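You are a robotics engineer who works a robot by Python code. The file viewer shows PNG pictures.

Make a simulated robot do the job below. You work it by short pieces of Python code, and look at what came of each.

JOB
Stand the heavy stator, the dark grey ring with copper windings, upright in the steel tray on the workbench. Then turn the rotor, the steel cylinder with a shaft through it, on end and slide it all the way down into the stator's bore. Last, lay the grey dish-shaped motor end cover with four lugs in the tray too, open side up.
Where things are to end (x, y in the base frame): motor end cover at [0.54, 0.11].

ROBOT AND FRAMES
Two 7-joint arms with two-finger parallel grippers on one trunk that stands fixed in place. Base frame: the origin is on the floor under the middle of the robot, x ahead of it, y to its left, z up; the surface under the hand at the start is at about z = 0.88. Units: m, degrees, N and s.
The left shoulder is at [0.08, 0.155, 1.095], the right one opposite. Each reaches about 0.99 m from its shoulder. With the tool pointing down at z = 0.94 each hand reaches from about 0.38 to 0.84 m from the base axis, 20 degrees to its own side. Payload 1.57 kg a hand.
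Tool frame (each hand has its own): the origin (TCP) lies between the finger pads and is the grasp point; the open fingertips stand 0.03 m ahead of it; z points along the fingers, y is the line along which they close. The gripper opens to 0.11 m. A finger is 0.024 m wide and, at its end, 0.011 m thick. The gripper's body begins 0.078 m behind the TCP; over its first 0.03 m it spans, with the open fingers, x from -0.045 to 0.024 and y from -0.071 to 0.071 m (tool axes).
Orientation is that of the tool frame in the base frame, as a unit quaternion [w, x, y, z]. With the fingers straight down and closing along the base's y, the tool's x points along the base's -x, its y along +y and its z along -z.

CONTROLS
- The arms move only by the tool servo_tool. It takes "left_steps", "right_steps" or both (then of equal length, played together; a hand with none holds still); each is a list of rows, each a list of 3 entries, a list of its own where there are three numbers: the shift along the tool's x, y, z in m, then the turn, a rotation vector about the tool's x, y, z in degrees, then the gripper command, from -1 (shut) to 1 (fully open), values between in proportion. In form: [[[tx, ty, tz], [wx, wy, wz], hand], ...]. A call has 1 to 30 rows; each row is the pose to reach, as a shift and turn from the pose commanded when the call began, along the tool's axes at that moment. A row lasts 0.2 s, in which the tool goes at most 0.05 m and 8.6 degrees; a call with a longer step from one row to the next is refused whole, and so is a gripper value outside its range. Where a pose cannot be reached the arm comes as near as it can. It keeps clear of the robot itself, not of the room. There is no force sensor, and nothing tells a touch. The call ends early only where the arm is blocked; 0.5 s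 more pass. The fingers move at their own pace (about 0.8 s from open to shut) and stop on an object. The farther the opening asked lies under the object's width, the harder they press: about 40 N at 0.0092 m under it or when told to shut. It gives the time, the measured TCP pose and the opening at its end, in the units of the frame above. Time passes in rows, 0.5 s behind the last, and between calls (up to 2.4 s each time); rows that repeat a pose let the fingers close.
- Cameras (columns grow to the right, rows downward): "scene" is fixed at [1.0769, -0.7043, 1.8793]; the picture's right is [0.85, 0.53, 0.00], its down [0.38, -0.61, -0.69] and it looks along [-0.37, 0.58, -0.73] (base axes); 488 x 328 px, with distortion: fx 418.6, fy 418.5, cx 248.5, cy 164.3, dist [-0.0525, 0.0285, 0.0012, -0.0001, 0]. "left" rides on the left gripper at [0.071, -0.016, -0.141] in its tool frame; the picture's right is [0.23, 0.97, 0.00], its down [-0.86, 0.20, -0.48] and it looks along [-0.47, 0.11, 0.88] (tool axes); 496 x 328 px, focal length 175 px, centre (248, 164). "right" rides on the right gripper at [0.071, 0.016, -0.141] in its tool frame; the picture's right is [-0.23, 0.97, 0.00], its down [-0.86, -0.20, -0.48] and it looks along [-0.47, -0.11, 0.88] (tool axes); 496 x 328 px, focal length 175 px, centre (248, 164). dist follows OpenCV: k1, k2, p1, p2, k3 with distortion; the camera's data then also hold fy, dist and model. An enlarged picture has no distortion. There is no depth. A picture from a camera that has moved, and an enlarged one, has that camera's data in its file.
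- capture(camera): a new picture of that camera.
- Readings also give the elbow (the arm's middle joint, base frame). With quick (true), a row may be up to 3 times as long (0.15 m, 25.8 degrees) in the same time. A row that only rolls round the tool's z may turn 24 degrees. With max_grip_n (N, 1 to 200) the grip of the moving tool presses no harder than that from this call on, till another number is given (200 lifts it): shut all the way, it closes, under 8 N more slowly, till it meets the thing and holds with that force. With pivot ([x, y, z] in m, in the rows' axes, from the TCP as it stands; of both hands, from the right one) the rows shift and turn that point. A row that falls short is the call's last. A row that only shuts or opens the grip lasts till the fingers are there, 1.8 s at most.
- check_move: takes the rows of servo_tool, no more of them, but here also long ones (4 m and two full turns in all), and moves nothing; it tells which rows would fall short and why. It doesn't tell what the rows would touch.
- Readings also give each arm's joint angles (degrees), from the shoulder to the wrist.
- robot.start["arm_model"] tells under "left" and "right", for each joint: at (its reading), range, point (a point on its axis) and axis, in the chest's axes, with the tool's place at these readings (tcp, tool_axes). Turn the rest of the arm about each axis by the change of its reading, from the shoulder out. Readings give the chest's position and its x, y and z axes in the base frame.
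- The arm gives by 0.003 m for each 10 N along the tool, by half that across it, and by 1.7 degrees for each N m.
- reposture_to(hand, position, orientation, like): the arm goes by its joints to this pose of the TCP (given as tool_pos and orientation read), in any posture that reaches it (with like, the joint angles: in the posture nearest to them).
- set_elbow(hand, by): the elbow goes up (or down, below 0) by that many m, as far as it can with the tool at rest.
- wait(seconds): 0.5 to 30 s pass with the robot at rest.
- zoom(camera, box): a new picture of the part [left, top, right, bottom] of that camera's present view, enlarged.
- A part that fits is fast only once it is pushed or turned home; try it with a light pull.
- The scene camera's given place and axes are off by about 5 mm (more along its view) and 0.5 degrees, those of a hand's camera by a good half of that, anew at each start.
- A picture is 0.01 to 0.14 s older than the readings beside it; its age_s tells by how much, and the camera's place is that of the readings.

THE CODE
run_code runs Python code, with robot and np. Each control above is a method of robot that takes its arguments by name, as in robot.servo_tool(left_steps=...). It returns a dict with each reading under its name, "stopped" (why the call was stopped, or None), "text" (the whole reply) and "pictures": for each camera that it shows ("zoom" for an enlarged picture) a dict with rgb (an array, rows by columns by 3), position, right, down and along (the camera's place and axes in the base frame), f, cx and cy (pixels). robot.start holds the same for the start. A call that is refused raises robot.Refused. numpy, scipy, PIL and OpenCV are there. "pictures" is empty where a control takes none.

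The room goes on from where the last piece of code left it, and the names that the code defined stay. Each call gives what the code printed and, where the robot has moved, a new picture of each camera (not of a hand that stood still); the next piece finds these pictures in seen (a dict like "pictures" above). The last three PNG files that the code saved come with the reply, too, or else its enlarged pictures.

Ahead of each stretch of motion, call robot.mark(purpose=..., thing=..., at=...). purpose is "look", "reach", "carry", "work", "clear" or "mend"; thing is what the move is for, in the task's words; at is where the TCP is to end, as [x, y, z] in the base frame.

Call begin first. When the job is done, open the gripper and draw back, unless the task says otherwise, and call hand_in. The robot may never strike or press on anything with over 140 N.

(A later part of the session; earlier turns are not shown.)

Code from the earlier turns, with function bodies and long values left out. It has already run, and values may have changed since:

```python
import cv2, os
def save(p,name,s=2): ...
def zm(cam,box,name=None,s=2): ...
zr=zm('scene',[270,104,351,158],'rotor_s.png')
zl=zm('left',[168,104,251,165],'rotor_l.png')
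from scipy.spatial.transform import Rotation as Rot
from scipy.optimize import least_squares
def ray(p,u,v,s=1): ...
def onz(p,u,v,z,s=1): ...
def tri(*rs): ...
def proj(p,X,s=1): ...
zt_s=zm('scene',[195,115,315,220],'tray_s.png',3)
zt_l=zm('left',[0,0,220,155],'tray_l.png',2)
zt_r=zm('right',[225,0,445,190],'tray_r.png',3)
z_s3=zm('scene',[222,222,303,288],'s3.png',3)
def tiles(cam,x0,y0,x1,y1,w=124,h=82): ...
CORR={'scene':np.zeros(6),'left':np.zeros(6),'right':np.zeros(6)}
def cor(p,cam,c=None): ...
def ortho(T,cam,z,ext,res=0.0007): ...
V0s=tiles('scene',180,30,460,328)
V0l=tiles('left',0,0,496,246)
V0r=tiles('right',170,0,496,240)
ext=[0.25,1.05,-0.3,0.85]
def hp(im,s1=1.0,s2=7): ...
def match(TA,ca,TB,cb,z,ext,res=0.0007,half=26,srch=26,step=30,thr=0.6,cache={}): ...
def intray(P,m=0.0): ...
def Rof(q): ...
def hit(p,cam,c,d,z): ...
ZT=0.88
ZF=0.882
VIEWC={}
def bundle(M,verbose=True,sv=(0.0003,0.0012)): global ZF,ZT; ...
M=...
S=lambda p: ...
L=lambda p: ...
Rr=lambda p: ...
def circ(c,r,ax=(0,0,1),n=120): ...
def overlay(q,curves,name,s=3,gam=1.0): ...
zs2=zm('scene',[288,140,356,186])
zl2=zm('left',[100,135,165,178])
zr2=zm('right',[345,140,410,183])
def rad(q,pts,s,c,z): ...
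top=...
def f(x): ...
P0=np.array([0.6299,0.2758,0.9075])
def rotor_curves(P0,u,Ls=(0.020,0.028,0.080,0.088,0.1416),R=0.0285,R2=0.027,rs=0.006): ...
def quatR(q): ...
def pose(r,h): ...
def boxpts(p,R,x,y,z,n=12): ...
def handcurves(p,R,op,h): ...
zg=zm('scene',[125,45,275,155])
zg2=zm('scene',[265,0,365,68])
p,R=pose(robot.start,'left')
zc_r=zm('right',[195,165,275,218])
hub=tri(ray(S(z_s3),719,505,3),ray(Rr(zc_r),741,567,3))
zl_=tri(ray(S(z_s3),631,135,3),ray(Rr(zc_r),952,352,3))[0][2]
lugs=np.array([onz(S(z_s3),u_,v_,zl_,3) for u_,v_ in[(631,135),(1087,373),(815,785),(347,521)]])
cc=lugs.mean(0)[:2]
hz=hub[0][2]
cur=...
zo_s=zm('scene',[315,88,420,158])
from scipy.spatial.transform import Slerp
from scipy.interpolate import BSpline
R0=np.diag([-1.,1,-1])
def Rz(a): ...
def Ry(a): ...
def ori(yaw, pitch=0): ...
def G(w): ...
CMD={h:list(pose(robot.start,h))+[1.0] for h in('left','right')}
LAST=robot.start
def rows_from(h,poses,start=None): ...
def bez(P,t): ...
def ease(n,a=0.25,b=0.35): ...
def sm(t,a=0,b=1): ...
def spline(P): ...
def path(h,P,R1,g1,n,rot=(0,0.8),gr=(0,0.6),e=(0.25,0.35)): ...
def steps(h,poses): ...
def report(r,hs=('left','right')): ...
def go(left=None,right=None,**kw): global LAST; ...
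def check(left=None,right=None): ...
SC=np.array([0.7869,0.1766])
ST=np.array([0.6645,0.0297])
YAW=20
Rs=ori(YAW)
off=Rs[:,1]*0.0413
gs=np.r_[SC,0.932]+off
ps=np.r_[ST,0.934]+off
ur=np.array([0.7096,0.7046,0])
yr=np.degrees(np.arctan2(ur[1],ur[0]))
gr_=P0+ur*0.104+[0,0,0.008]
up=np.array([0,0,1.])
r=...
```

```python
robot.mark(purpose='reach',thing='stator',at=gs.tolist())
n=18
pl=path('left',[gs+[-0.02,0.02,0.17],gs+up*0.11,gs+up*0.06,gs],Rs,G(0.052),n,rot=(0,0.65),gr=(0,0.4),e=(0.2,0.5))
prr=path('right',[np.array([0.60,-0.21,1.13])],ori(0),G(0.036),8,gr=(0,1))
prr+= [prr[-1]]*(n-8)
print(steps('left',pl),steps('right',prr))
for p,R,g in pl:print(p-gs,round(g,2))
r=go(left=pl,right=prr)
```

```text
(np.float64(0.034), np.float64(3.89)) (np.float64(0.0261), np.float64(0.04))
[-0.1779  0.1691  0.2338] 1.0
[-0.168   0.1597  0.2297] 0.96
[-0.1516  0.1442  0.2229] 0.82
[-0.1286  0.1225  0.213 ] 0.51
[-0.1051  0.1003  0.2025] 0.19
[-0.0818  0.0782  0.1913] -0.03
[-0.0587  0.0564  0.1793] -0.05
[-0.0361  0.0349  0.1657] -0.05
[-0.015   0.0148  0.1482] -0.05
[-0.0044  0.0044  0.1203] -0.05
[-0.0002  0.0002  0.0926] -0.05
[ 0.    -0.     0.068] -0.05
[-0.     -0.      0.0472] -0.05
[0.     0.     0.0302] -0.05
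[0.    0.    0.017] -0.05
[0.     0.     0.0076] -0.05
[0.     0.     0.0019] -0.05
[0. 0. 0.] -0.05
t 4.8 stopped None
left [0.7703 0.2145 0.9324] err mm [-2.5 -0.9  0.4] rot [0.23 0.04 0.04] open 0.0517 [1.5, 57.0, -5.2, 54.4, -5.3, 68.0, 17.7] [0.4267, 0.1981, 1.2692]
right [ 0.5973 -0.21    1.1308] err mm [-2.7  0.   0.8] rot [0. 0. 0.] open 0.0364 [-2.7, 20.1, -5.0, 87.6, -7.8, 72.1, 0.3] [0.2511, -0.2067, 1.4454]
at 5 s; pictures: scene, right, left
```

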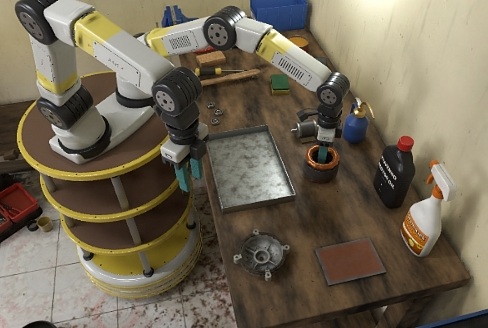

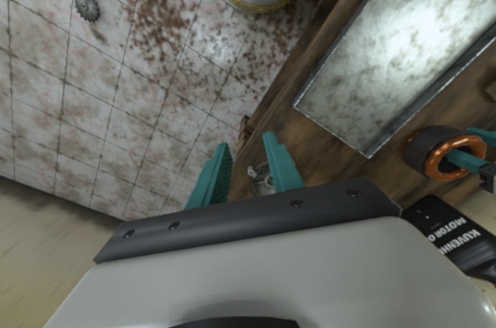

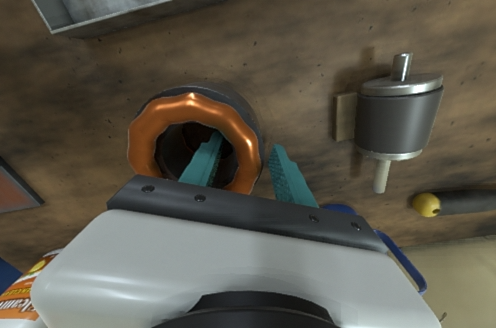

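```python
print(LAST['text'])
c=robot.capture(camera='left');print(c['text'],c['pictures']['left']['position'],LAST['pictures']['left']['position'],seen['left']['position'])
V1l=tiles('left',0,0,496,230);V1r=tiles('right',240,0,496,230)
M+=[m for m in[match(V0s,'scene',V1l,'left',ZT,[0.5,1.0,-0.1,0.6],srch=12),match(V0l,'left',V1l,'left',ZT,[0.5,1.0,-0.1,0.6],srch=12),match(V0s,'scene',V1r,'right',ZT,ext,srch=12)] if m]
for m in M[3:]: print(len(m['Pa']),np.median(m['Pb']-m['Pa'],0))
bundle(M)
print([ (v[:3]*1000).round(2).tolist()+np.degrees(v[3:]).round(2).tolist() for v in VIEWC.values()])
```

```text
time: 4.8
left_tool_pos: [0.7703, 0.2145, 0.9324]
left_orientation: [0.0, -0.174, 0.985, 0.002]
left_opening: 0.0517
left_joint angles: [1.5, 57.0, -5.2, 54.4, -5.3, 68.0, 17.7]
left_elbow: [0.4267, 0.1981, 1.2692]
right_tool_pos: [0.5973, -0.21, 1.1308]
right_orientation: [0.0, 0.0, 1.0, 0.0]
right_opening: 0.0364
right_joint angles: [-2.7, 20.1, -5.0, 87.6, -7.8, 72.1, 0.3]
right_elbow: [0.2511, -0.2067, 1.4454]
left joints allow a turn about the tool's z of: [210.0, -170.0]
right joints allow a turn about the tool's z of: [230.0, -210.0]
chest position: [0.0842, -0.0003, 1.0945]
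chest axes: [[1.0, 0.0, -0.0039], [0.0, 1.0, 0.0], [0.0039, 0.0, 1.0]]
Traceback (most recent call last):
  File "code14", line 3, in <module>
    c=robot.capture(camera='left');print(c['text'],c['pictures']['left']['position'],LAST['pictures']['left']['position'],seen['left']['position'])
                                                                                     ~~~~~~~~~~~~~~~~^^^^^^^^
KeyError: 'left'
at 5 s; pictures: none, as the robot has not moved
```

```python
c=robot.capture(camera='left');print(c['text'],c['pictures']['left']['position'],seen['left']['position'])
p,R=pose(LAST,'left');print(p+R@[0.071,-0.016,-0.141])
p,R=pose(robot.start,'left');print((robot.start['pictures']['left']['position']-p)@R)
V1l=tiles('left',0,0,496,230);V1r=tiles('right',240,0,496,230)
M+=[m for m in[match(V0s,'scene',V1l,'left',ZT,[0.5,1.0,-0.1,0.6],srch=12),match(V0l,'left',V1l,'left',ZT,[0.5,1.0,-0.1,0.6],srch=12),match(V0s,'scene',V1r,'right',ZT,ext,srch=12)] if m]
for m in M[3:]: print(len(m['Pa']),np.median(m['Pb']-m['Pa'],0))
bundle(M)
print([ (v[:3]*1000).round(2).tolist()+np.degrees(v[3:]).round(2).tolist() for v in VIEWC.values()])
zq=zm('left',[110,70,330,215])
s=least_squares(lambda x:np.r_[tuple(rad(q,p,s_,x[:2],x[2])-x[3] for q,s_,p in[(S(zs2),3,top[0][2]),(L(zl2),2,top[1][2]),(Rr(zr2),2,top[2][2])])],[0.78,0.17,0.94,0.055]);print(s.x)
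c=s.x[:2]
overlay(L(zq),[circ([*c,s.x[2]],s.x[3]),circ([*c,s.x[2]],0.030),circ([*c,s.x[2]-0.05],0.030)]+handcurves(*pose(LAST,'left'),0.0517,'left')[:2],'a.png',3,0.6)
```

```text
taken [0.7091 0.1761 1.072 ] [0.7091 0.1761 1.072 ]
[0.7092 0.1746 1.0733]
[ 0.0709 -0.016  -0.1413]
90 [-0.0021  0.0019  0.    ]
48 [-0.0022  0.0022  0.    ]
138 [0.0006 0.0016 0.    ]
scene [-3.4139  1.3398 13.4301] [-0.2502 -0.1508  0.0917] sd [1.8 1.6 2.2] [0.01 0.06 0.06]
left [-0.9629 -1.1274 -5.7744] [ 0.168   0.2807 -0.2677] sd [1.1 1.2 1.7] [0.06 0.06 0.08]
right [-1.2135 -0.8393  0.535 ] [-0.2835 -0.1812  0.2704] sd [1.3 1.3 1.8] [0.05 0.06 0.08]
ZT 0.8793829563504149 ZF 0.8814184151603086 [0.0018 0.0018]
median err mm [(388, 0.17), (195, 0.18), (183, 0.14), (89, 0.22), (43, 0.25), (132, 0.18)]
[[0.27, -0.31, 0.34, 0.02, 0.03, 0.08], [-0.03, -0.16, -0.23, -0.04, 0.05, 0.02], [-0.29, 0.28, -0.4, -0.0, -0.0, -0.1], [0.01, 0.14, 0.23, 0.01, -0.06, 0.0]]
[0.7838 0.1751 0.9452 0.0548]
at 5 s; pictures: a.png
```

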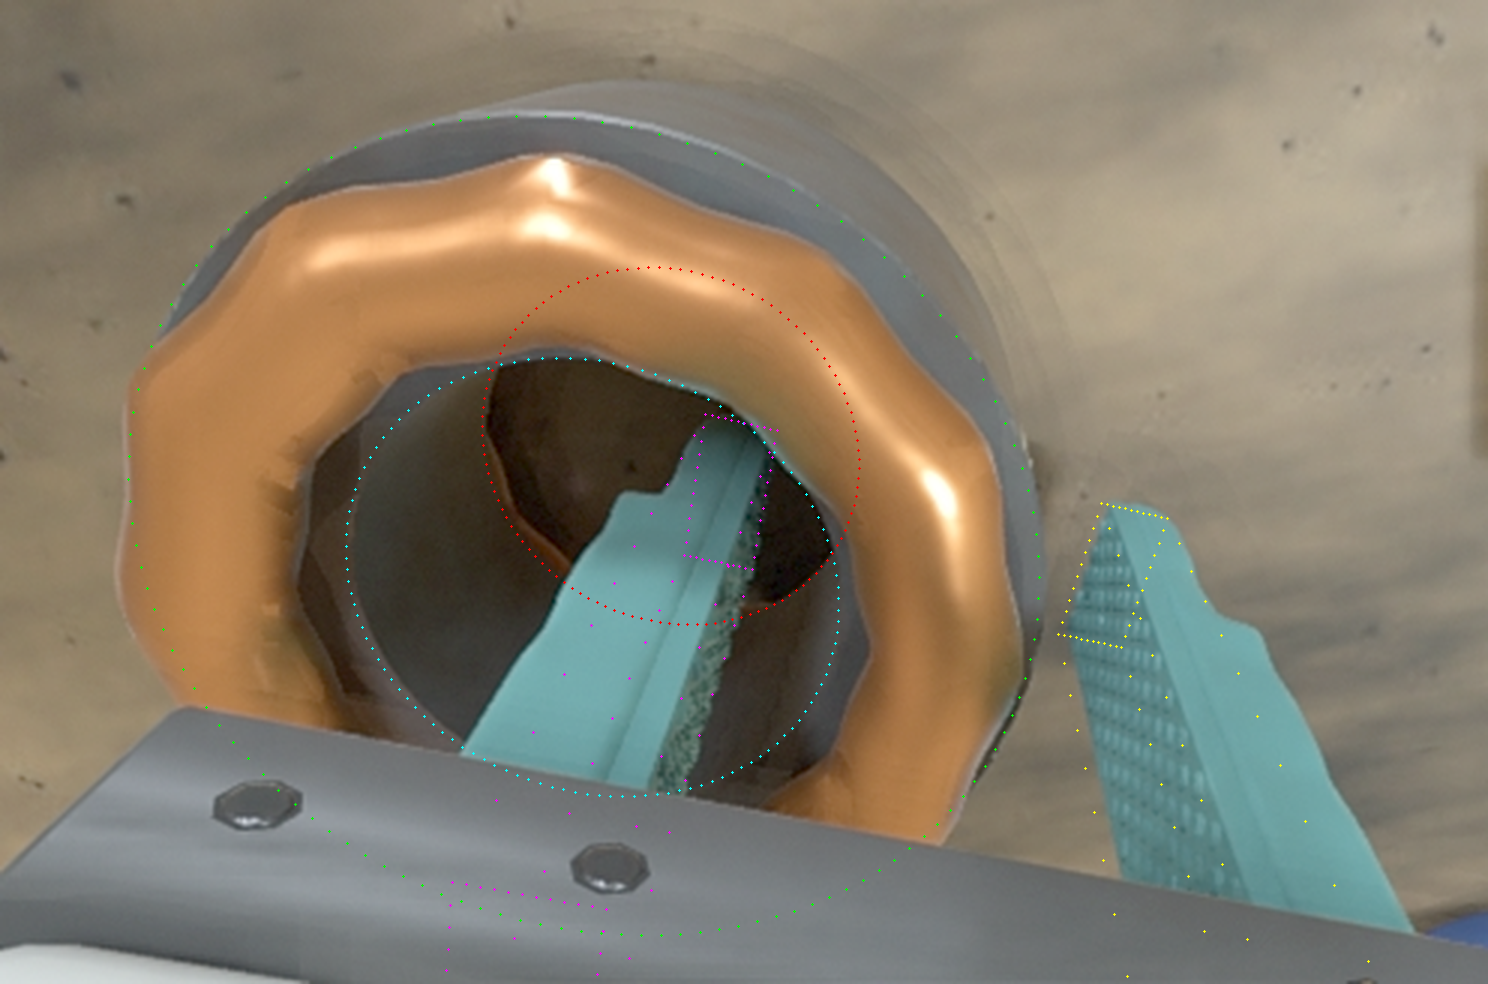

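```python
CT={}
for h in('left','right'):
    p,R=pose(robot.start,h);q=robot.start['pictures'][h]
    CT[h]=((q['position']-p)@R, R.T@Rof(cor(q,h,np.zeros(6))))
def toolpose(q,h):
    R=Rof(cor(q,h,np.zeros(6)))@CT[h][1].T;return np.array(q['position'])-R@CT[h][0],R
for h in('left','right'):
    p,R=toolpose(seen[h] if h in seen else robot.capture(camera=h)['pictures'][h],h);print(h,p,Rot.from_matrix(R@CMD[h][1].T).as_rotvec(degrees=True))
    CMD[h][0]=(p+pose(LAST,h)[0])/2
p0=CMD['left'][0].copy()
robot.mark(purpose='reach',thing='stator',at=p0.tolist())
r=go(left=[(p0,Rs,-1)])
if 0.02<r['left_opening']<0.032:
    robot.mark(purpose='carry',thing='stator',at=(p0+up*0.055).tolist())
    r=go(left=path('left',[p0+up*0.055],Rs,-1,7,e=(0.5,0.4)))
```

```text
left [0.7705 0.2159 0.9309] [ 0.2055 -0.0839 -0.009 ]
right [ 0.5993 -0.2103  1.1315] [ 0.0673 -0.0894  0.0399]
t 6.0 stopped None
left [0.7703 0.2143 0.9328] err mm [-0.1 -0.9  1.1] rot [-0.02  0.11 -0.19] open 0.0278 [1.6, 57.0, -5.1, 54.2, -5.3, 68.1, 17.3] [0.4311, 0.1978, 1.2736]
t 7.7 stopped None
left [0.7726 0.2157 0.9869] err mm [2.2 0.5 0.2] rot [0.82 0.61 0.04] open 0.0278 [0.5, 54.8, -5.6, 49.7, -5.8, 75.3, 17.7] [0.4237, 0.1911, 1.2844]
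at 8 s; pictures: scene, left
```

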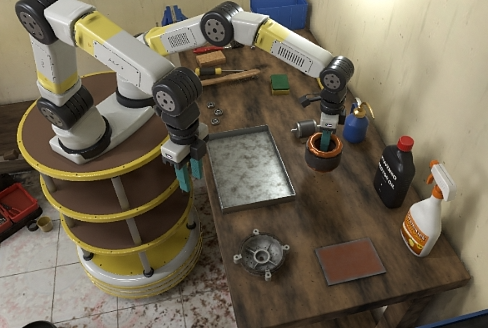

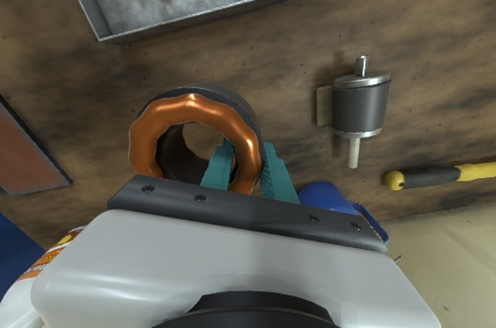

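```python
zq2=zm('left',[110,70,330,215])
pA,RA=toolpose(zq,'left');pB,RB=toolpose(zq2,'left');print(pB,pB-CMD['left'][0],Rot.from_matrix(RB@Rs.T).as_rotvec(degrees=True))
cT=RA.T@(np.array([0.7838,0.1751,0.9452])-pA);aT=RA.T@up;print(cT,aT)
def stator_curves(c,a): return [circ(c,0.0549,a),circ(c,0.030,a),circ(c-a*0.05,0.030,a),circ(c-a*0.05,0.0549,a)]
overlay(L(zq2),stator_curves(pB+RB@cT,RB@aT),'a.png',3,0.6)
zs3=zm('scene',[285,125,360,176]);overlay(S(zs3),stator_curves(pB+RB@cT,RB@aT),'b.png',3,0.6)
```

```text
[0.7715 0.217  0.9849] [ 0.0011  0.0018 -0.0017] [0.9939 0.4223 0.0297]
[ 0.0014 -0.0429 -0.0144] [-0.0026  0.0029 -1.    ]
at 8 s; pictures: a.png, b.png
```

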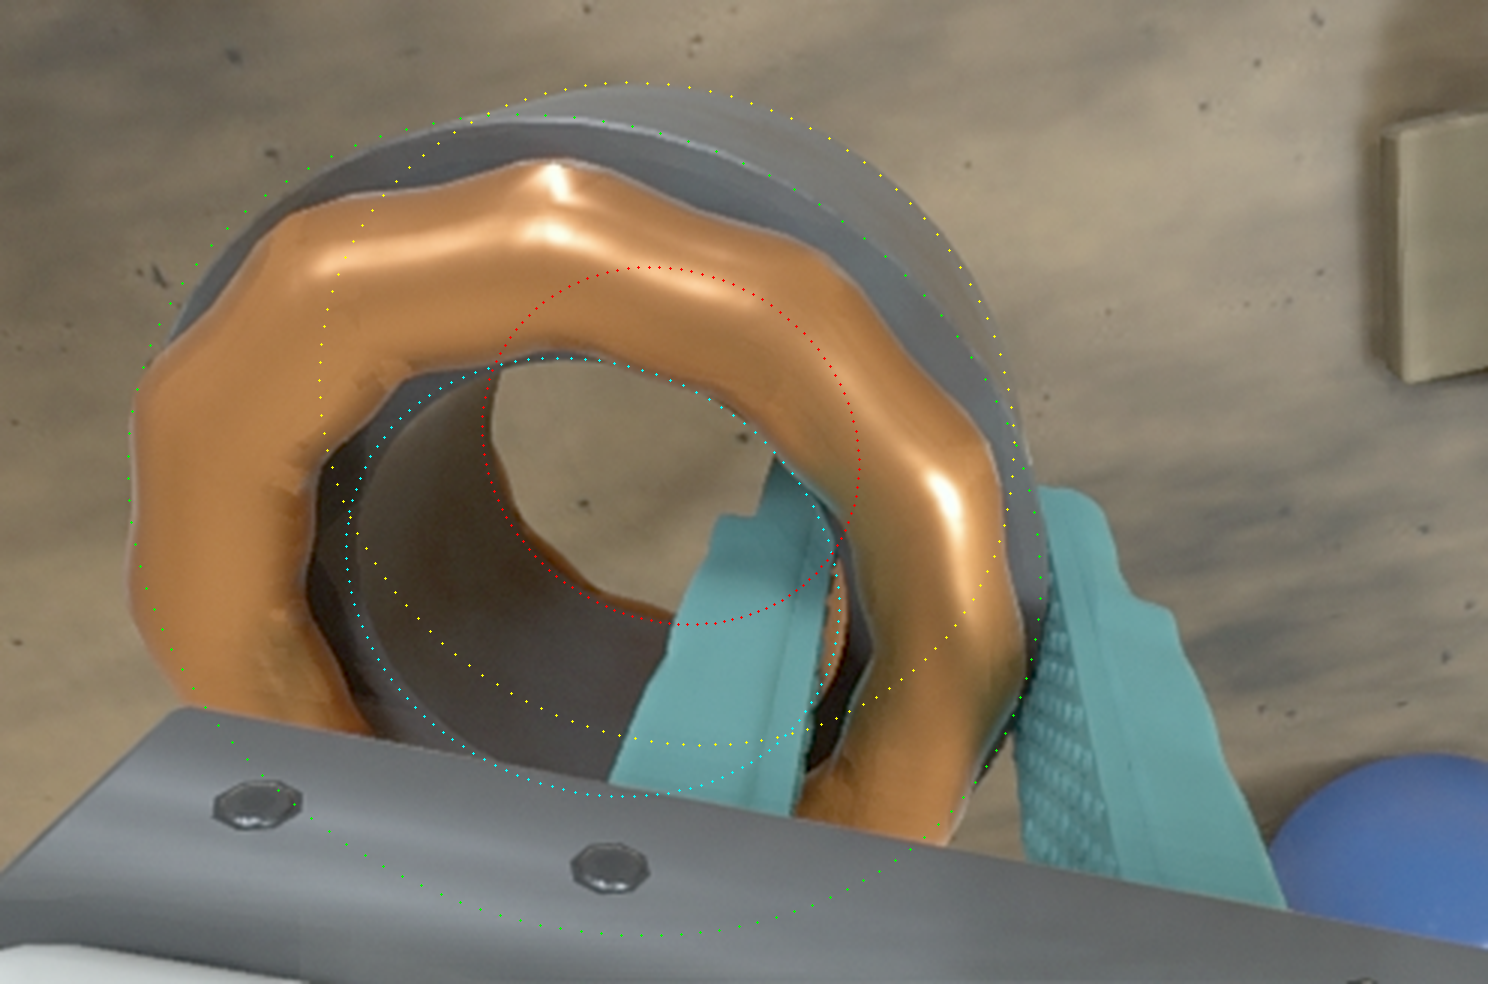

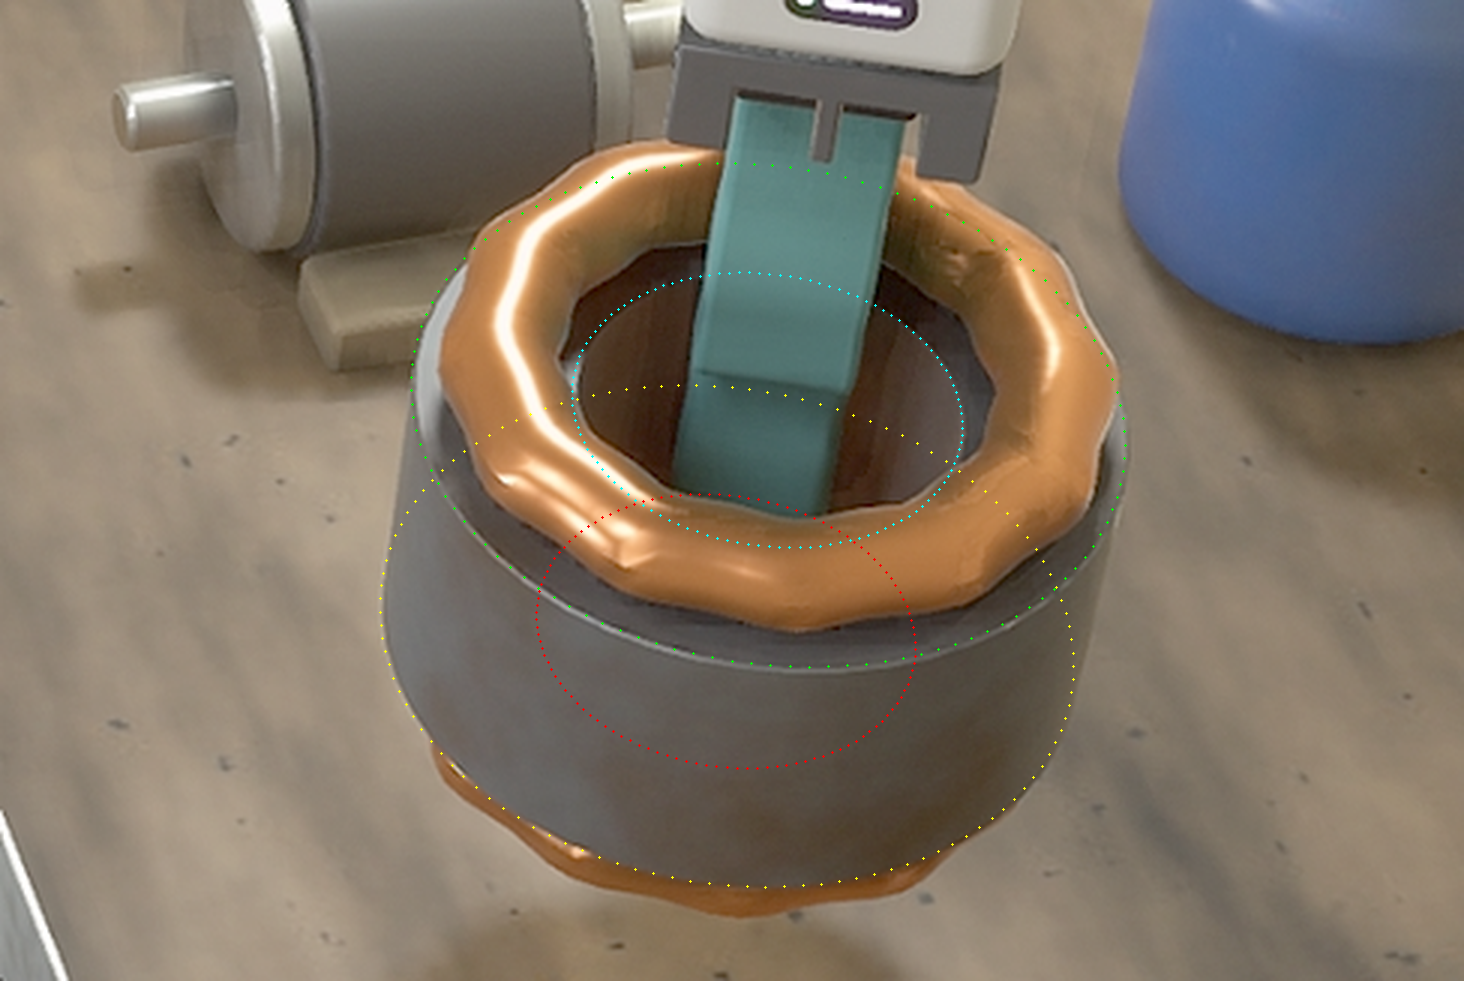

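```python
TB=tri(ray(S(zt_s),849,92,3),ray(L(zt_l),810,292,2),ray(Rr(zt_r),1151,346,3))[0];TC=tri(ray(S(zt_s),1108,743,3),ray(L(zt_l),389,617,2),ray(Rr(zt_r),614,921,3))[0];TD=tri(ray(S(zt_s),428,871,3),ray(Rr(zt_r),267,722,3))[0]
tc=(TB+TD)/2;e1=(TC-TB)/np.linalg.norm(TC-TB);e2=(TC-TD)/np.linalg.norm(TC-TD)
print(TB,TC,TD,tc,np.linalg.norm(TC-TB),np.linalg.norm(TC-TD))
ST=(tc+e1*0.087+e2*0.028)[:2];print(ST,np.linalg.norm(ST-[0.54,0.11]))
ps=np.r_[ST,0.9330]+Rs[:,1]*0.0422
robot.mark(purpose='carry',thing='stator',at=ps.tolist())
pl=path('left',[np.r_[ps[:2]+0.15*(p0[:2]-ps[:2]),0.992],np.r_[ps[:2],0.992],np.r_[ps[:2],0.965],ps],Rs,-1,17,e=(0.25,0.55))
for p,R,g in pl:print(p-ps)
r=go(left=pl)
```

```text
[0.5429 0.2587 0.9087] [0.7687 0.0337 0.9089] [ 0.6145 -0.1204  0.9073] [0.5787 0.0691 0.908 ] 0.318691938192769 0.21804232017576136
[0.6601 0.0275] 0.1456964429285313
[0.1229 0.1459 0.0538]
[0.1174 0.1393 0.054 ]
[0.1082 0.1284 0.0545]
[0.0954 0.1132 0.0551]
[0.0798 0.0947 0.0559]
[0.0642 0.0762 0.0567]
[0.0486 0.0576 0.0574]
[0.033  0.0391 0.0581]
[0.0188 0.0223 0.0587]
[0.0063 0.0075 0.0586]
[0.     0.     0.0466]
[0.     0.     0.0324]
[0.     0.     0.0207]
[0.     0.     0.0117]
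[0.     0.     0.0052]
[-0.      0.      0.0013]
[0. 0. 0.]
t 11.3 stopped None
left [0.6474 0.0681 0.9351] err mm [1.7 0.9 2.1] rot [-0.13  0.09 -0.08] open 0.0278 [-14.0, 40.7, -5.9, 90.9, -6.8, 50.0, 33.8] [0.3581, 0.131, 1.3754]
at 11 s; pictures: scene, left
```

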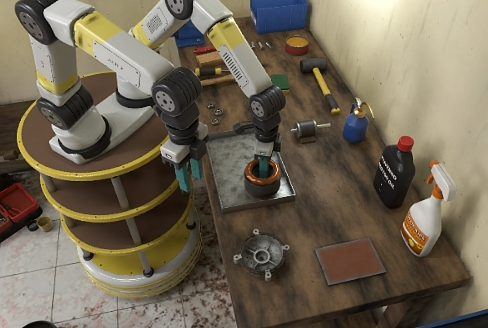

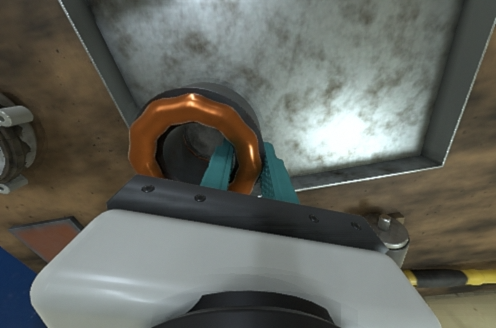

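```python
V2l=tiles('left',0,0,496,230)
m=match(V0s,'scene',V2l,'left',ZF,[0.35,0.95,-0.3,0.5],srch=12);print(len(m['Pa']),np.median(m['Pb']-m['Pa'],0));M.append(m)
bundle(M,sv=(0.0007,0.0015))
print([ (v[:3]*1000).round(2).tolist()+np.degrees(v[3:]).round(2).tolist() for v in VIEWC.values()])
def CV(q,cam,V): return cor(q,cam,CORR[cam]+VIEWC[id(V[0])])
a=tri(ray(S(zr),254,327,2),ray(CV(zl,'left',V0l),337,88,2),ray(CV(zt_r,'right',V0r),1152,552,3));b=tri(ray(S(zr),723,254,2),ray(CV(zl,'left',V0l),718,598,2));print(a,b)
def virt(T,cam,V,target,f=1400,size=(496,400)):
    # one undistorted view from the tiles, looking at target
    q0=CV(T[0],cam,V) if cam!='scene' else S(T[0]);o=q0['position'];al=target-o;al/=np.linalg.norm(al)
    ri=np.cross(q0['down'],al);ri/=np.linalg.norm(ri);dn=np.cross(al,ri);w,h=size
    U,Vv=np.meshgrid(np.arange(w),np.arange(h));D=((U-w/2)/f)[...,None]*ri+((Vv-h/2)/f)[...,None]*dn+al
    P=(o+D*0.3).reshape(-1,3);out=np.zeros((h,w,3),np.float32);wt=np.zeros((h,w),np.float32)
    for p in T:
        q=CV(p,cam,V) if cam!='scene' else S(p);uv=proj(q,P).astype(np.float32);u=uv[:,0].reshape(h,w);v=uv[:,1].reshape(h,w)
        H,W=p['rgb'].shape[:2];m=np.clip(np.minimum(np.minimum(u-1,W-2-u),np.minimum(v-1,H-2-v)),0,10)
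        out+=cv2.remap(p['rgb'],u,v,cv2.INTER_CUBIC).astype(np.float32)*m[...,None];wt+=m
    return dict(position=o,right=ri,down=dn,along=al,f=f,cx=w/2,cy=h/2,rgb=np.clip(out/np.maximum(wt,1e-6)[...,None],0,255).astype(np.uint8))
P0,P1=a[0],b[0];P0[2]=P1[2]=ZT+0.0285;ur=(P1-P0)/np.linalg.norm(P1-P0);print(P0,P1,ur)
vr=virt(V1l,'left',V1l,(P0+P1)/2,f=600,size=(496,400))
LS=(0.020,0.027,0.077,0.085,0.141)
overlay(vr,rotor_curves(P0,ur,LS,R2=0.0265),'a.png',3,0.7)
overlay(S(zr),rotor_curves(P0,ur,LS,R2=0.0265),'b.png',3,0.7)
```

```text
92 [-0.0001 -0.0001  0.    ]
scene [-1.9693  1.2458 14.8084] [-0.2533 -0.1485  0.0934] sd [1.9 1.6 2.6] [0.01 0.07 0.07]
left [-0.8341 -0.1496 -4.7392] [ 0.1516  0.2885 -0.2272] sd [1.3 1.3 1.8] [0.06 0.07 0.09]
right [ 0.0921 -0.1864  1.4409] [-0.2729 -0.1701  0.2667] sd [1.4 1.4 1.9] [0.06 0.08 0.1 ]
ZT 0.8792904289501345 ZF 0.8812993970033246 [0.0019 0.0019]
median err mm [(388, 0.17), (195, 0.18), (183, 0.14), (89, 0.21), (43, 0.24), (132, 0.16), (78, 0.21)]
[[0.49, -0.43, 0.41, 0.02, 0.02, 0.04], [0.03, -0.29, -0.28, -0.07, 0.03, 0.03], [-0.43, 0.44, -0.55, 0.03, 0.0, -0.14], [-0.02, 0.27, 0.36, 0.03, -0.05, 0.0], [-0.16, -0.03, -0.12, -0.03, 0.02, 0.07]]
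(array([0.6284, 0.2751, 0.9094]), [0.0007, 0.0005, 0.0008]) (array([0.7283, 0.3746, 0.9079]), [0.0002, 0.0002])
[0.6284 0.2751 0.9078] [0.7283 0.3746 0.9078] [0.7084 0.7058 0.    ]
at 11 s; pictures: a.png, b.png
```

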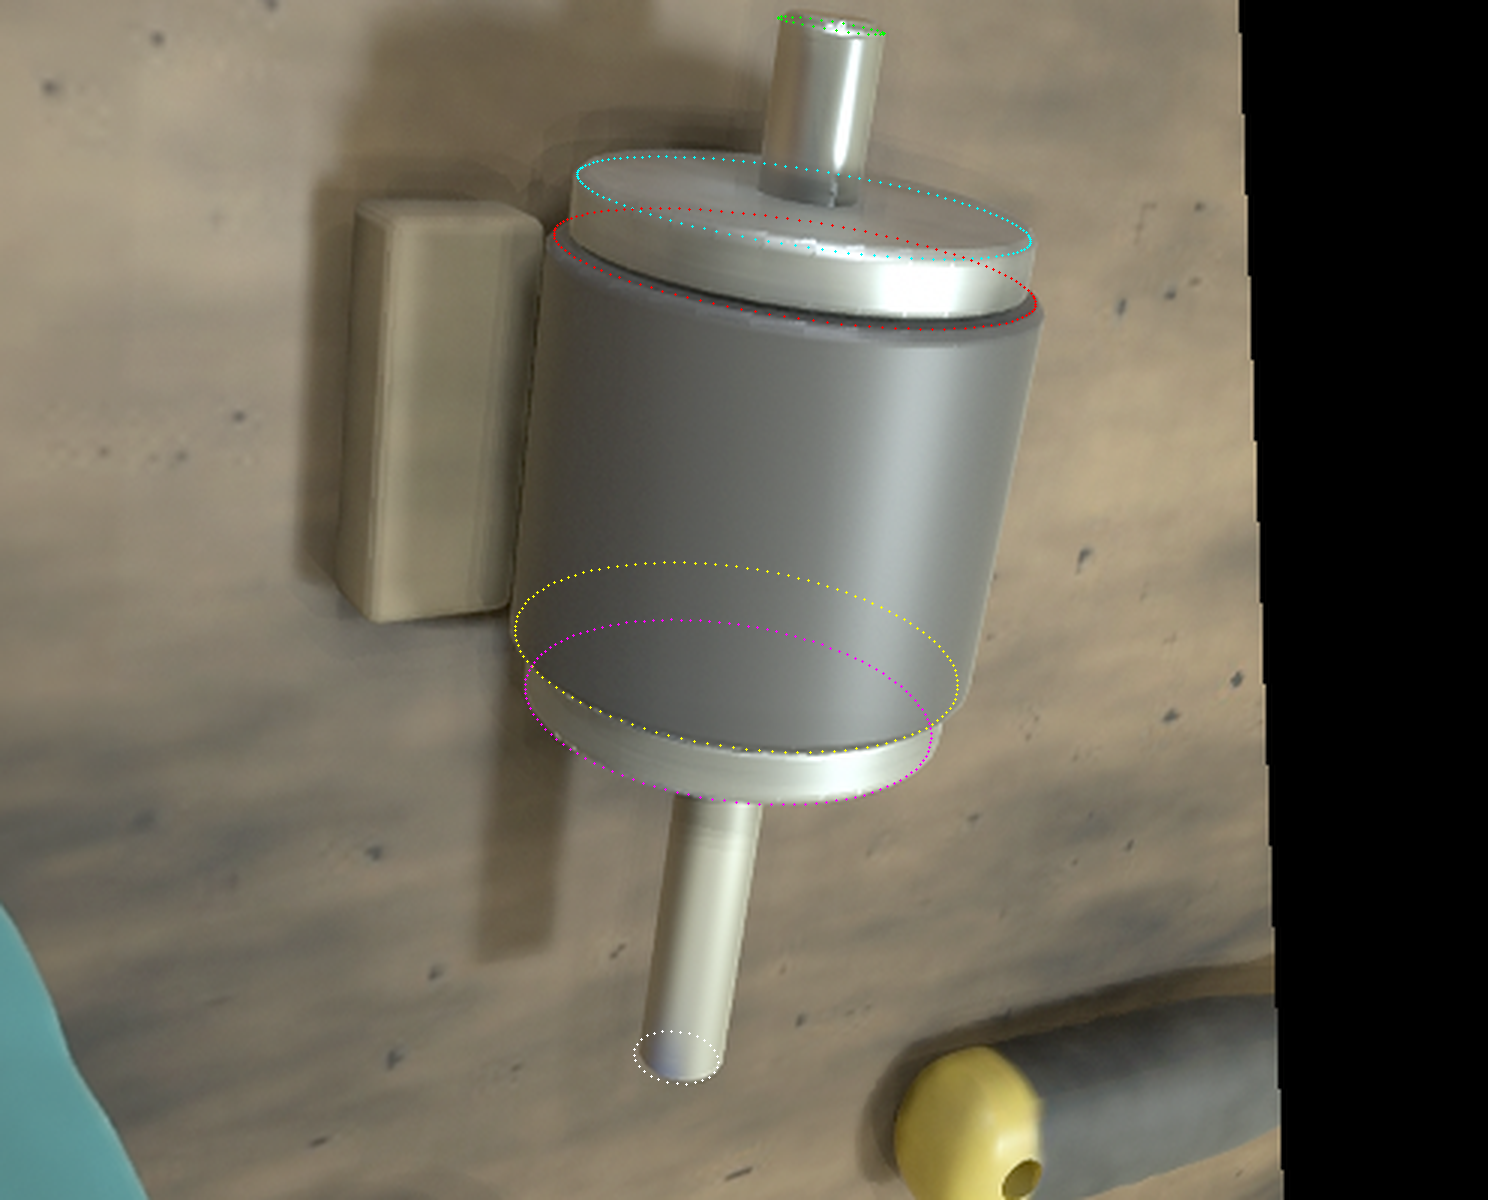

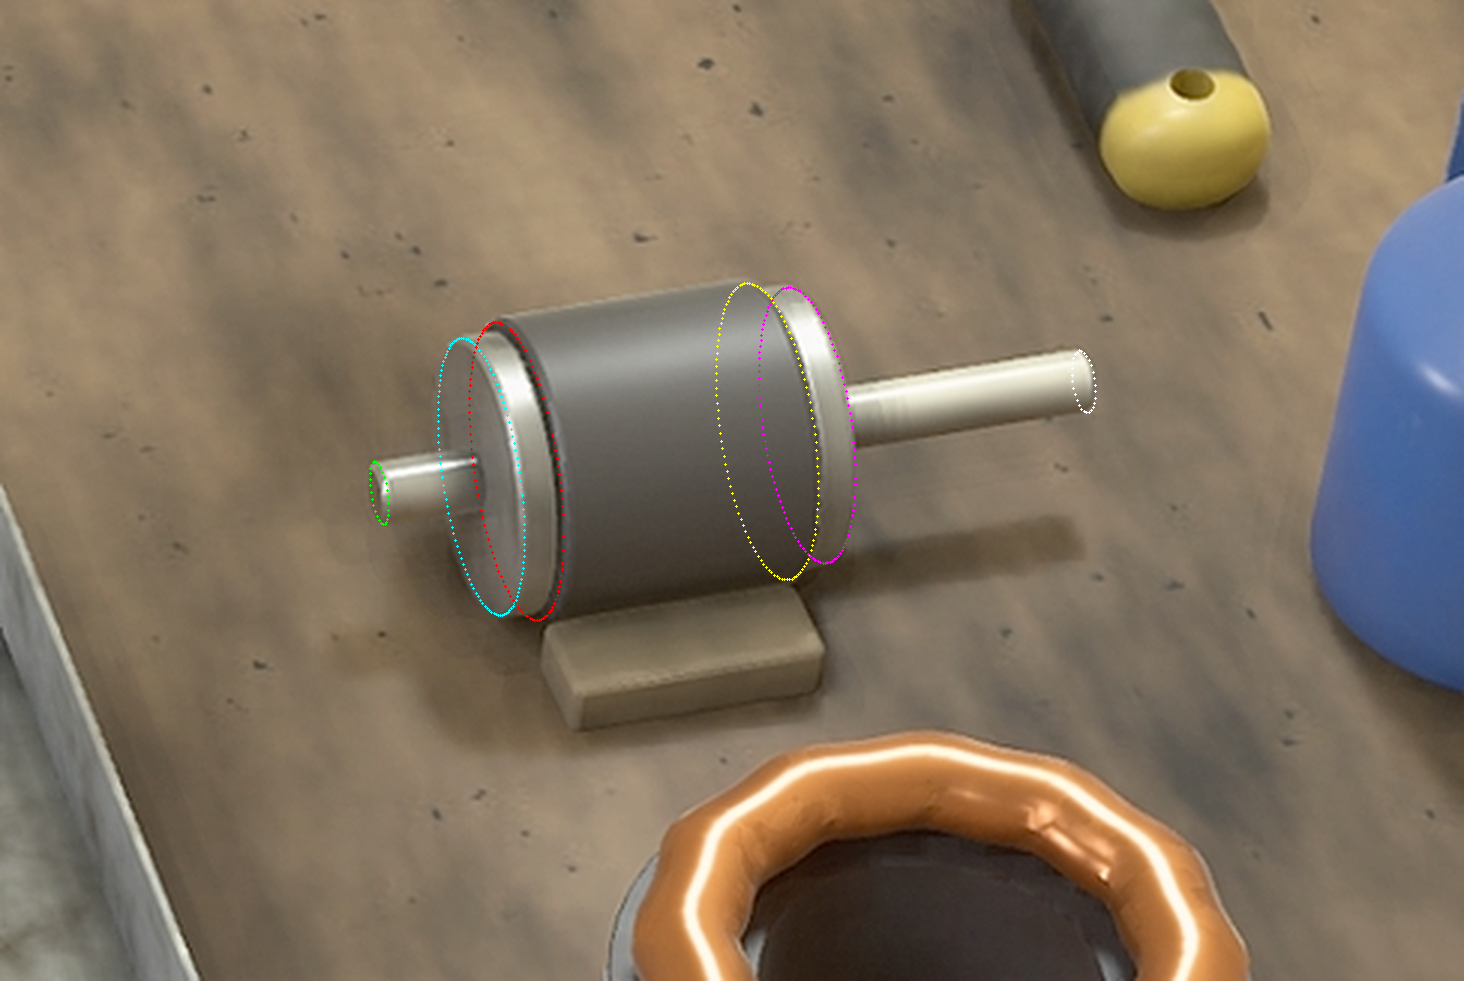

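```python
va=virt(V0r,'right',V0r,np.array([0.81,0.40,0.97]),f=1100);overlay(va,[circ([0.811,0.401,ZT],0.04),circ([0.811,0.401,0.99],0.02)],'a.png',2,0.7)
vb=virt(V0l,'left',V0l,np.array([0.80,0.42,0.94]),f=1100);overlay(vb,[circ([0.811,0.401,ZT],0.04),circ([0.811,0.401,0.99],0.02)],'b.png',2,0.7)
vv=np.array([0.7071,-0.7071,0]);uu=np.array([0.7071,0.7071,0])
for n,(a_,b_) in dict(lever=(550,147),handle=(525,215),spouttop=(690,203),tip=(814,433),cap=(615,335)).items():
    o,d=ray(S(zo_s),a_,b_,3);t=((np.array([0.811,0.401,0])-o)@uu)/(d@uu);print(n,o+t*d)
```

```text
lever [0.7757 0.4363 1.0043]
handle [0.7726 0.4394 0.9801]
spouttop [0.8226 0.3894 1.038 ]
tip [0.8735 0.3385 1.0286]
cap [0.81   0.402  0.9847]
at 11 s; pictures: a.png, b.png
```

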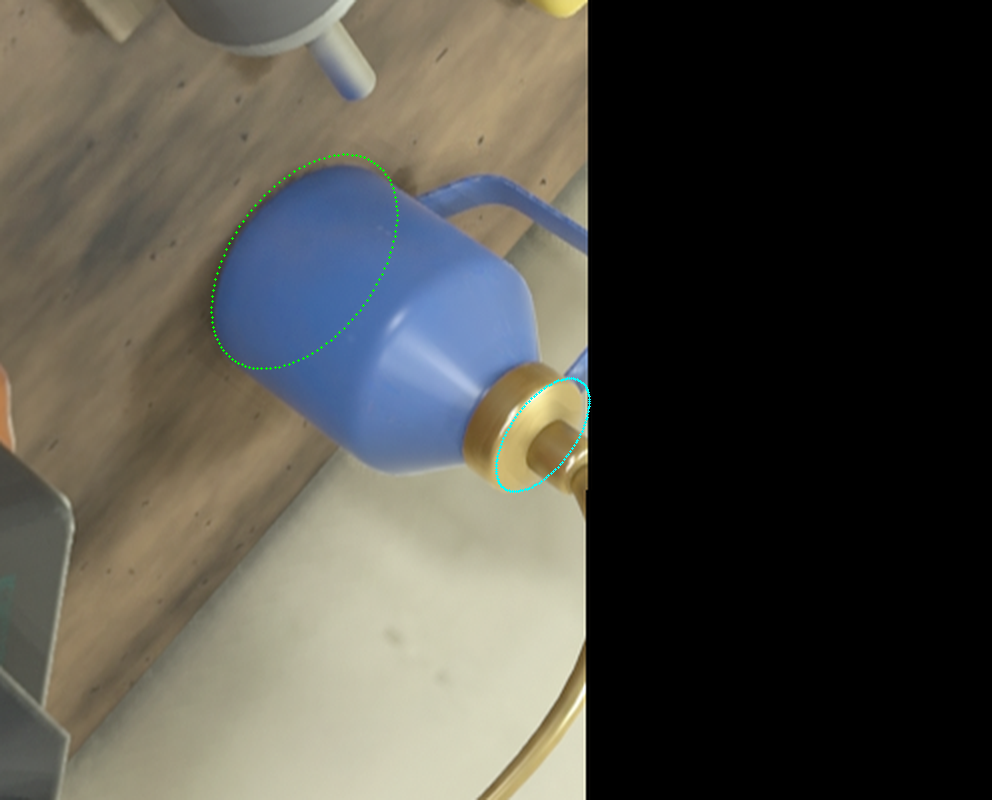

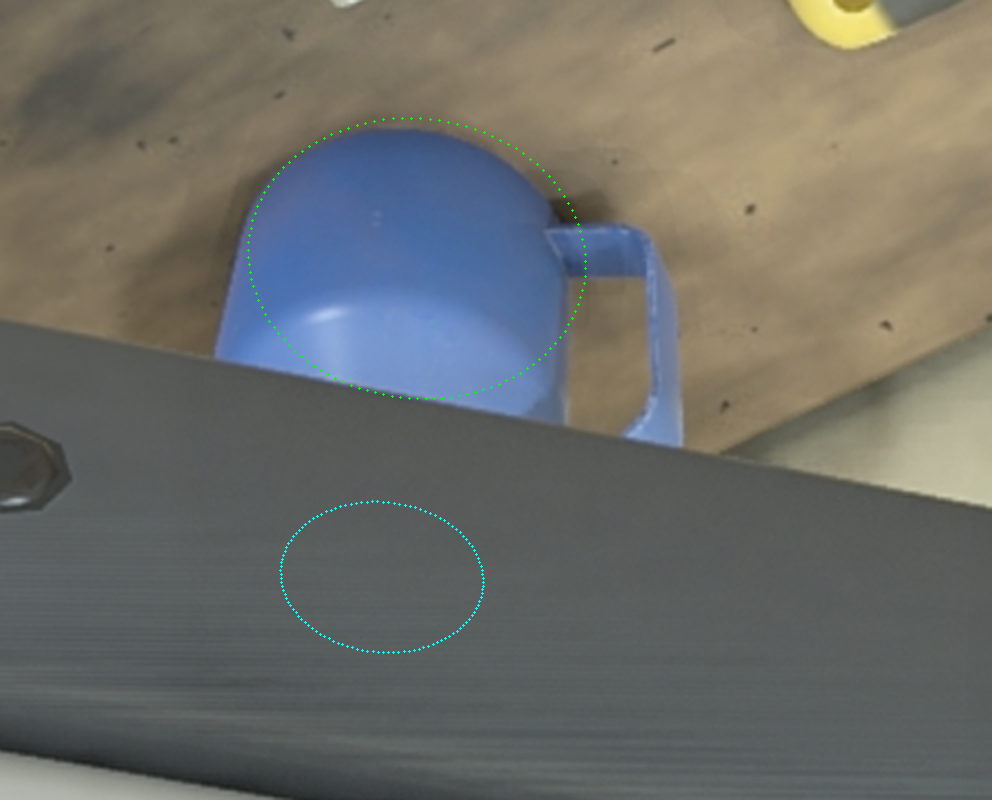

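```python
print(tri(ray(S(zo_s),814,433,3),ray(CV(robot.start['pictures']['right'],'right',V0r),459,234)))
TILT=18
yr=np.degrees(np.arctan2(ur[1],ur[0]));Rg=ori(yr,-TILT)
gr_=P0+ur*0.1082;gr_[2]=0.9168
# the measured pose lies about 1 mm off my record of the commanded one: take that over
p_,_=toolpose(V2l[0],'left');print(p_-CMD['left'][0])
rel=CMD['left'][0].copy()
save_cmd=list(CMD['left']);CMD['left'][2]=G(0.048)
pl=path('left',[rel+up*0.05,rel+up*0.105,gr_+up*0.125-ur*0.02,gr_+up*0.07+ur*0.012,gr_],Rg,G(0.040),22,rot=(0.17,0.75),gr=(0.3,0.7),e=(0.15,0.4))
print(steps('left',pl))
for p,R,g in pl:print(p,(p-rel),(p-gr_)@ur)
check(left=pl);CMD['left']=save_cmd
```

```text
(array([0.8807, 0.3011, 1.0594]), [0.0003, 0.0003])
[0.0012 0.0003 0.0009]
(np.float64(0.03), np.float64(4.89))
[0.6457 0.0672 0.9376] [0.     0.     0.0046] -0.2427639587152643
[0.6457 0.0672 0.9512] [0.     0.     0.0182] -0.2427639587152643
[0.6457 0.0672 0.974 ] [0.    0.    0.041] -0.2427639587152642
[0.6457 0.0672 1.004 ] [0.    0.    0.071] -0.2427639587152643
[0.6483 0.0827 1.0262] [0.0026 0.0155 0.0932] -0.22999001073851316
[0.6531 0.1113 1.0336] [0.0074 0.0442 0.1006] -0.2063618007066274
[0.658  0.1407 1.0371] [0.0123 0.0736 0.1041] -0.18211417652458345
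[0.6629 0.1703 1.039 ] [0.0173 0.1031 0.106 ] -0.15773633238292128
[0.6679 0.1999 1.0399] [0.0222 0.1327 0.1069] -0.13332011426810741
[0.673  0.2295 1.04  ] [0.0273 0.1624 0.107 ] -0.10883331400528651
[0.6783 0.2591 1.0392] [0.0327 0.1919 0.1062] -0.08417906499136453
[0.6842 0.2885 1.0369] [0.0385 0.2213 0.1039] -0.05931853307920629
[0.6907 0.3174 1.0322] [0.0451 0.2502 0.0992] -0.03424685519129934
[0.6988 0.3429 1.0216] [0.0531 0.2757 0.0886] -0.010532151530033146
[0.7063 0.3527 0.9999] [0.0607 0.2856 0.0669] 0.0017614951764111568
[0.7086 0.355  0.9779] [0.0629 0.2878 0.0449] 0.004917986897747515
[0.7086 0.355  0.9592] [0.0629 0.2878 0.0262] 0.004908107245092122
[0.7077 0.3541 0.9438] [0.0621 0.287  0.0108] 0.0037564552452224124
[0.7067 0.3531 0.932 ] [ 0.0611  0.286  -0.001 ] 0.002341272529371137
[0.7059 0.3523 0.9235] [ 0.0602  0.2851 -0.0095] 0.0011053125003349892
[0.7053 0.3517 0.9185] [ 0.0596  0.2845 -0.0145] 0.00028532118090329864
[0.7051 0.3515 0.9168] [ 0.0594  0.2843 -0.0162] 0.0
every row is in reach
at 11 s; pictures: scene
```

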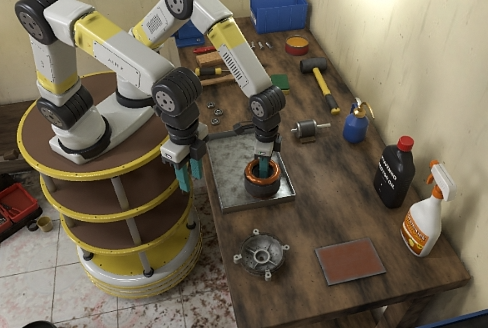

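```python
CMD['left'][0]=CMD['left'][0]+[0.0012,0.0005,0.0003]
rel=CMD['left'][0].copy()
robot.mark(purpose='clear',thing='stator',at=(rel+up*0.08).tolist())
r=go(left=[(rel,Rs,G(0.048))])
assert r['left_opening']>0.044
robot.mark(purpose='reach',thing='rotor',at=gr_.tolist())
pl=path('left',[rel+up*0.05,rel+up*0.105,gr_+up*0.125-ur*0.02,gr_+up*0.07+ur*0.012,gr_],Rg,G(0.040),22,rot=(0.17,0.75),gr=(0.3,0.7),e=(0.15,0.4))
r=go(left=pl)
```

```text
t 12.7 stopped None
left [0.6452 0.068  0.9336] err mm [-1.7  0.3  0.3] rot [-0.13  0.09 -0.08] open 0.0477 [-14.0, 41.1, -5.9, 90.9, -6.7, 49.9, 33.8] [0.3577, 0.1321, 1.3725]
t 17.7 stopped None
left [0.7041 0.3509 0.918 ] err mm [-1.  -0.6  1.2] rot [ 0.04  0.31 -0.28] open 0.0401 [16.5, 63.3, -8.8, 41.2, 6.6, 89.1, 23.5] [0.4327, 0.2858, 1.2175]
at 18 s; pictures: scene, left
```

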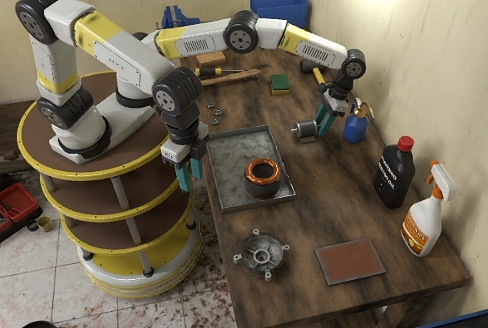

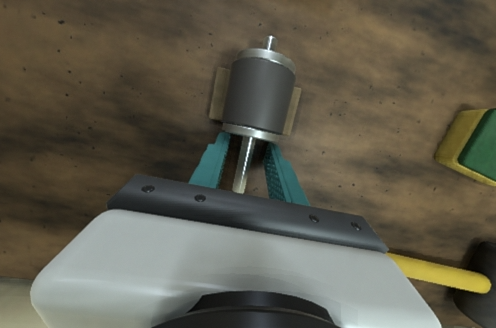

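```python
V3l=tiles('left',0,0,496,230)
m=match(V0s,'scene',V3l,'left',ZT,[0.4,0.95,0.05,0.7],srch=12);print(len(m['Pa']),np.median(m['Pb']-m['Pa'],0));M.append(m)
m=match(V0l,'left',V3l,'left',ZT,[0.4,0.95,0.05,0.7],srch=12);print(len(m['Pa']),np.median(m['Pb']-m['Pa'],0));M.append(m)
bundle(M,sv=(0.0007,0.0015))
print([ (v[:3]*1000).round(2).tolist()+np.degrees(v[3:]).round(2).tolist() for v in VIEWC.values()])
print(toolpose(V3l[0],'left')[0]-CMD['left'][0])
g_l=zm('left',[170,25,340,200]);g_s=zm('scene',[280,100,361,154])
overlay(CV(g_l,'left',V3l),[],'a.png',4,0.7);overlay(S(g_s),handcurves(*toolpose(g_l,'left'),0.040,'left')[:2],'b.png',3,0.7)
print(g_l['rgb'].shape)
```

```text
73 [0.0003 0.0002 0.    ]
89 [-0.0002  0.0008  0.    ]
scene [-1.6145  1.3087 15.102 ] [-0.2531 -0.1528  0.0922] sd [1.8 1.6 2.5] [0.01 0.06 0.06]
left [-0.6301 -0.174  -4.3376] [ 0.1432  0.2989 -0.2289] sd [1.1 1.  1.6] [0.05 0.06 0.09]
right [ 0.3862 -0.2648  1.705 ] [-0.2725 -0.1691  0.2639] sd [1.2 1.1 1.8] [0.06 0.07 0.09]
ZT 0.8789937643275864 ZF 0.8810116240939855 [0.0016 0.0016]
median err mm [(388, 0.16), (195, 0.18), (183, 0.14), (89, 0.21), (43, 0.24), (132, 0.16), (78, 0.2), (73, 0.25), (89, 0.12)]
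[[0.54, -0.4, 0.32, 0.03, 0.01, 0.04], [0.05, -0.3, -0.27, -0.07, 0.03, 0.03], [-0.44, 0.53, -0.57, 0.03, -0.01, -0.14], [-0.01, 0.27, 0.37, 0.03, -0.05, 0.0], [-0.18, 0.05, -0.14, -0.03, 0.01, 0.07], [0.01, -0.2, 0.16, -0.01, 0.02, 0.0]]
[-0.0018  0.0011 -0.0005]
(328, 496, 3)
at 18 s; pictures: a.png, b.png
```

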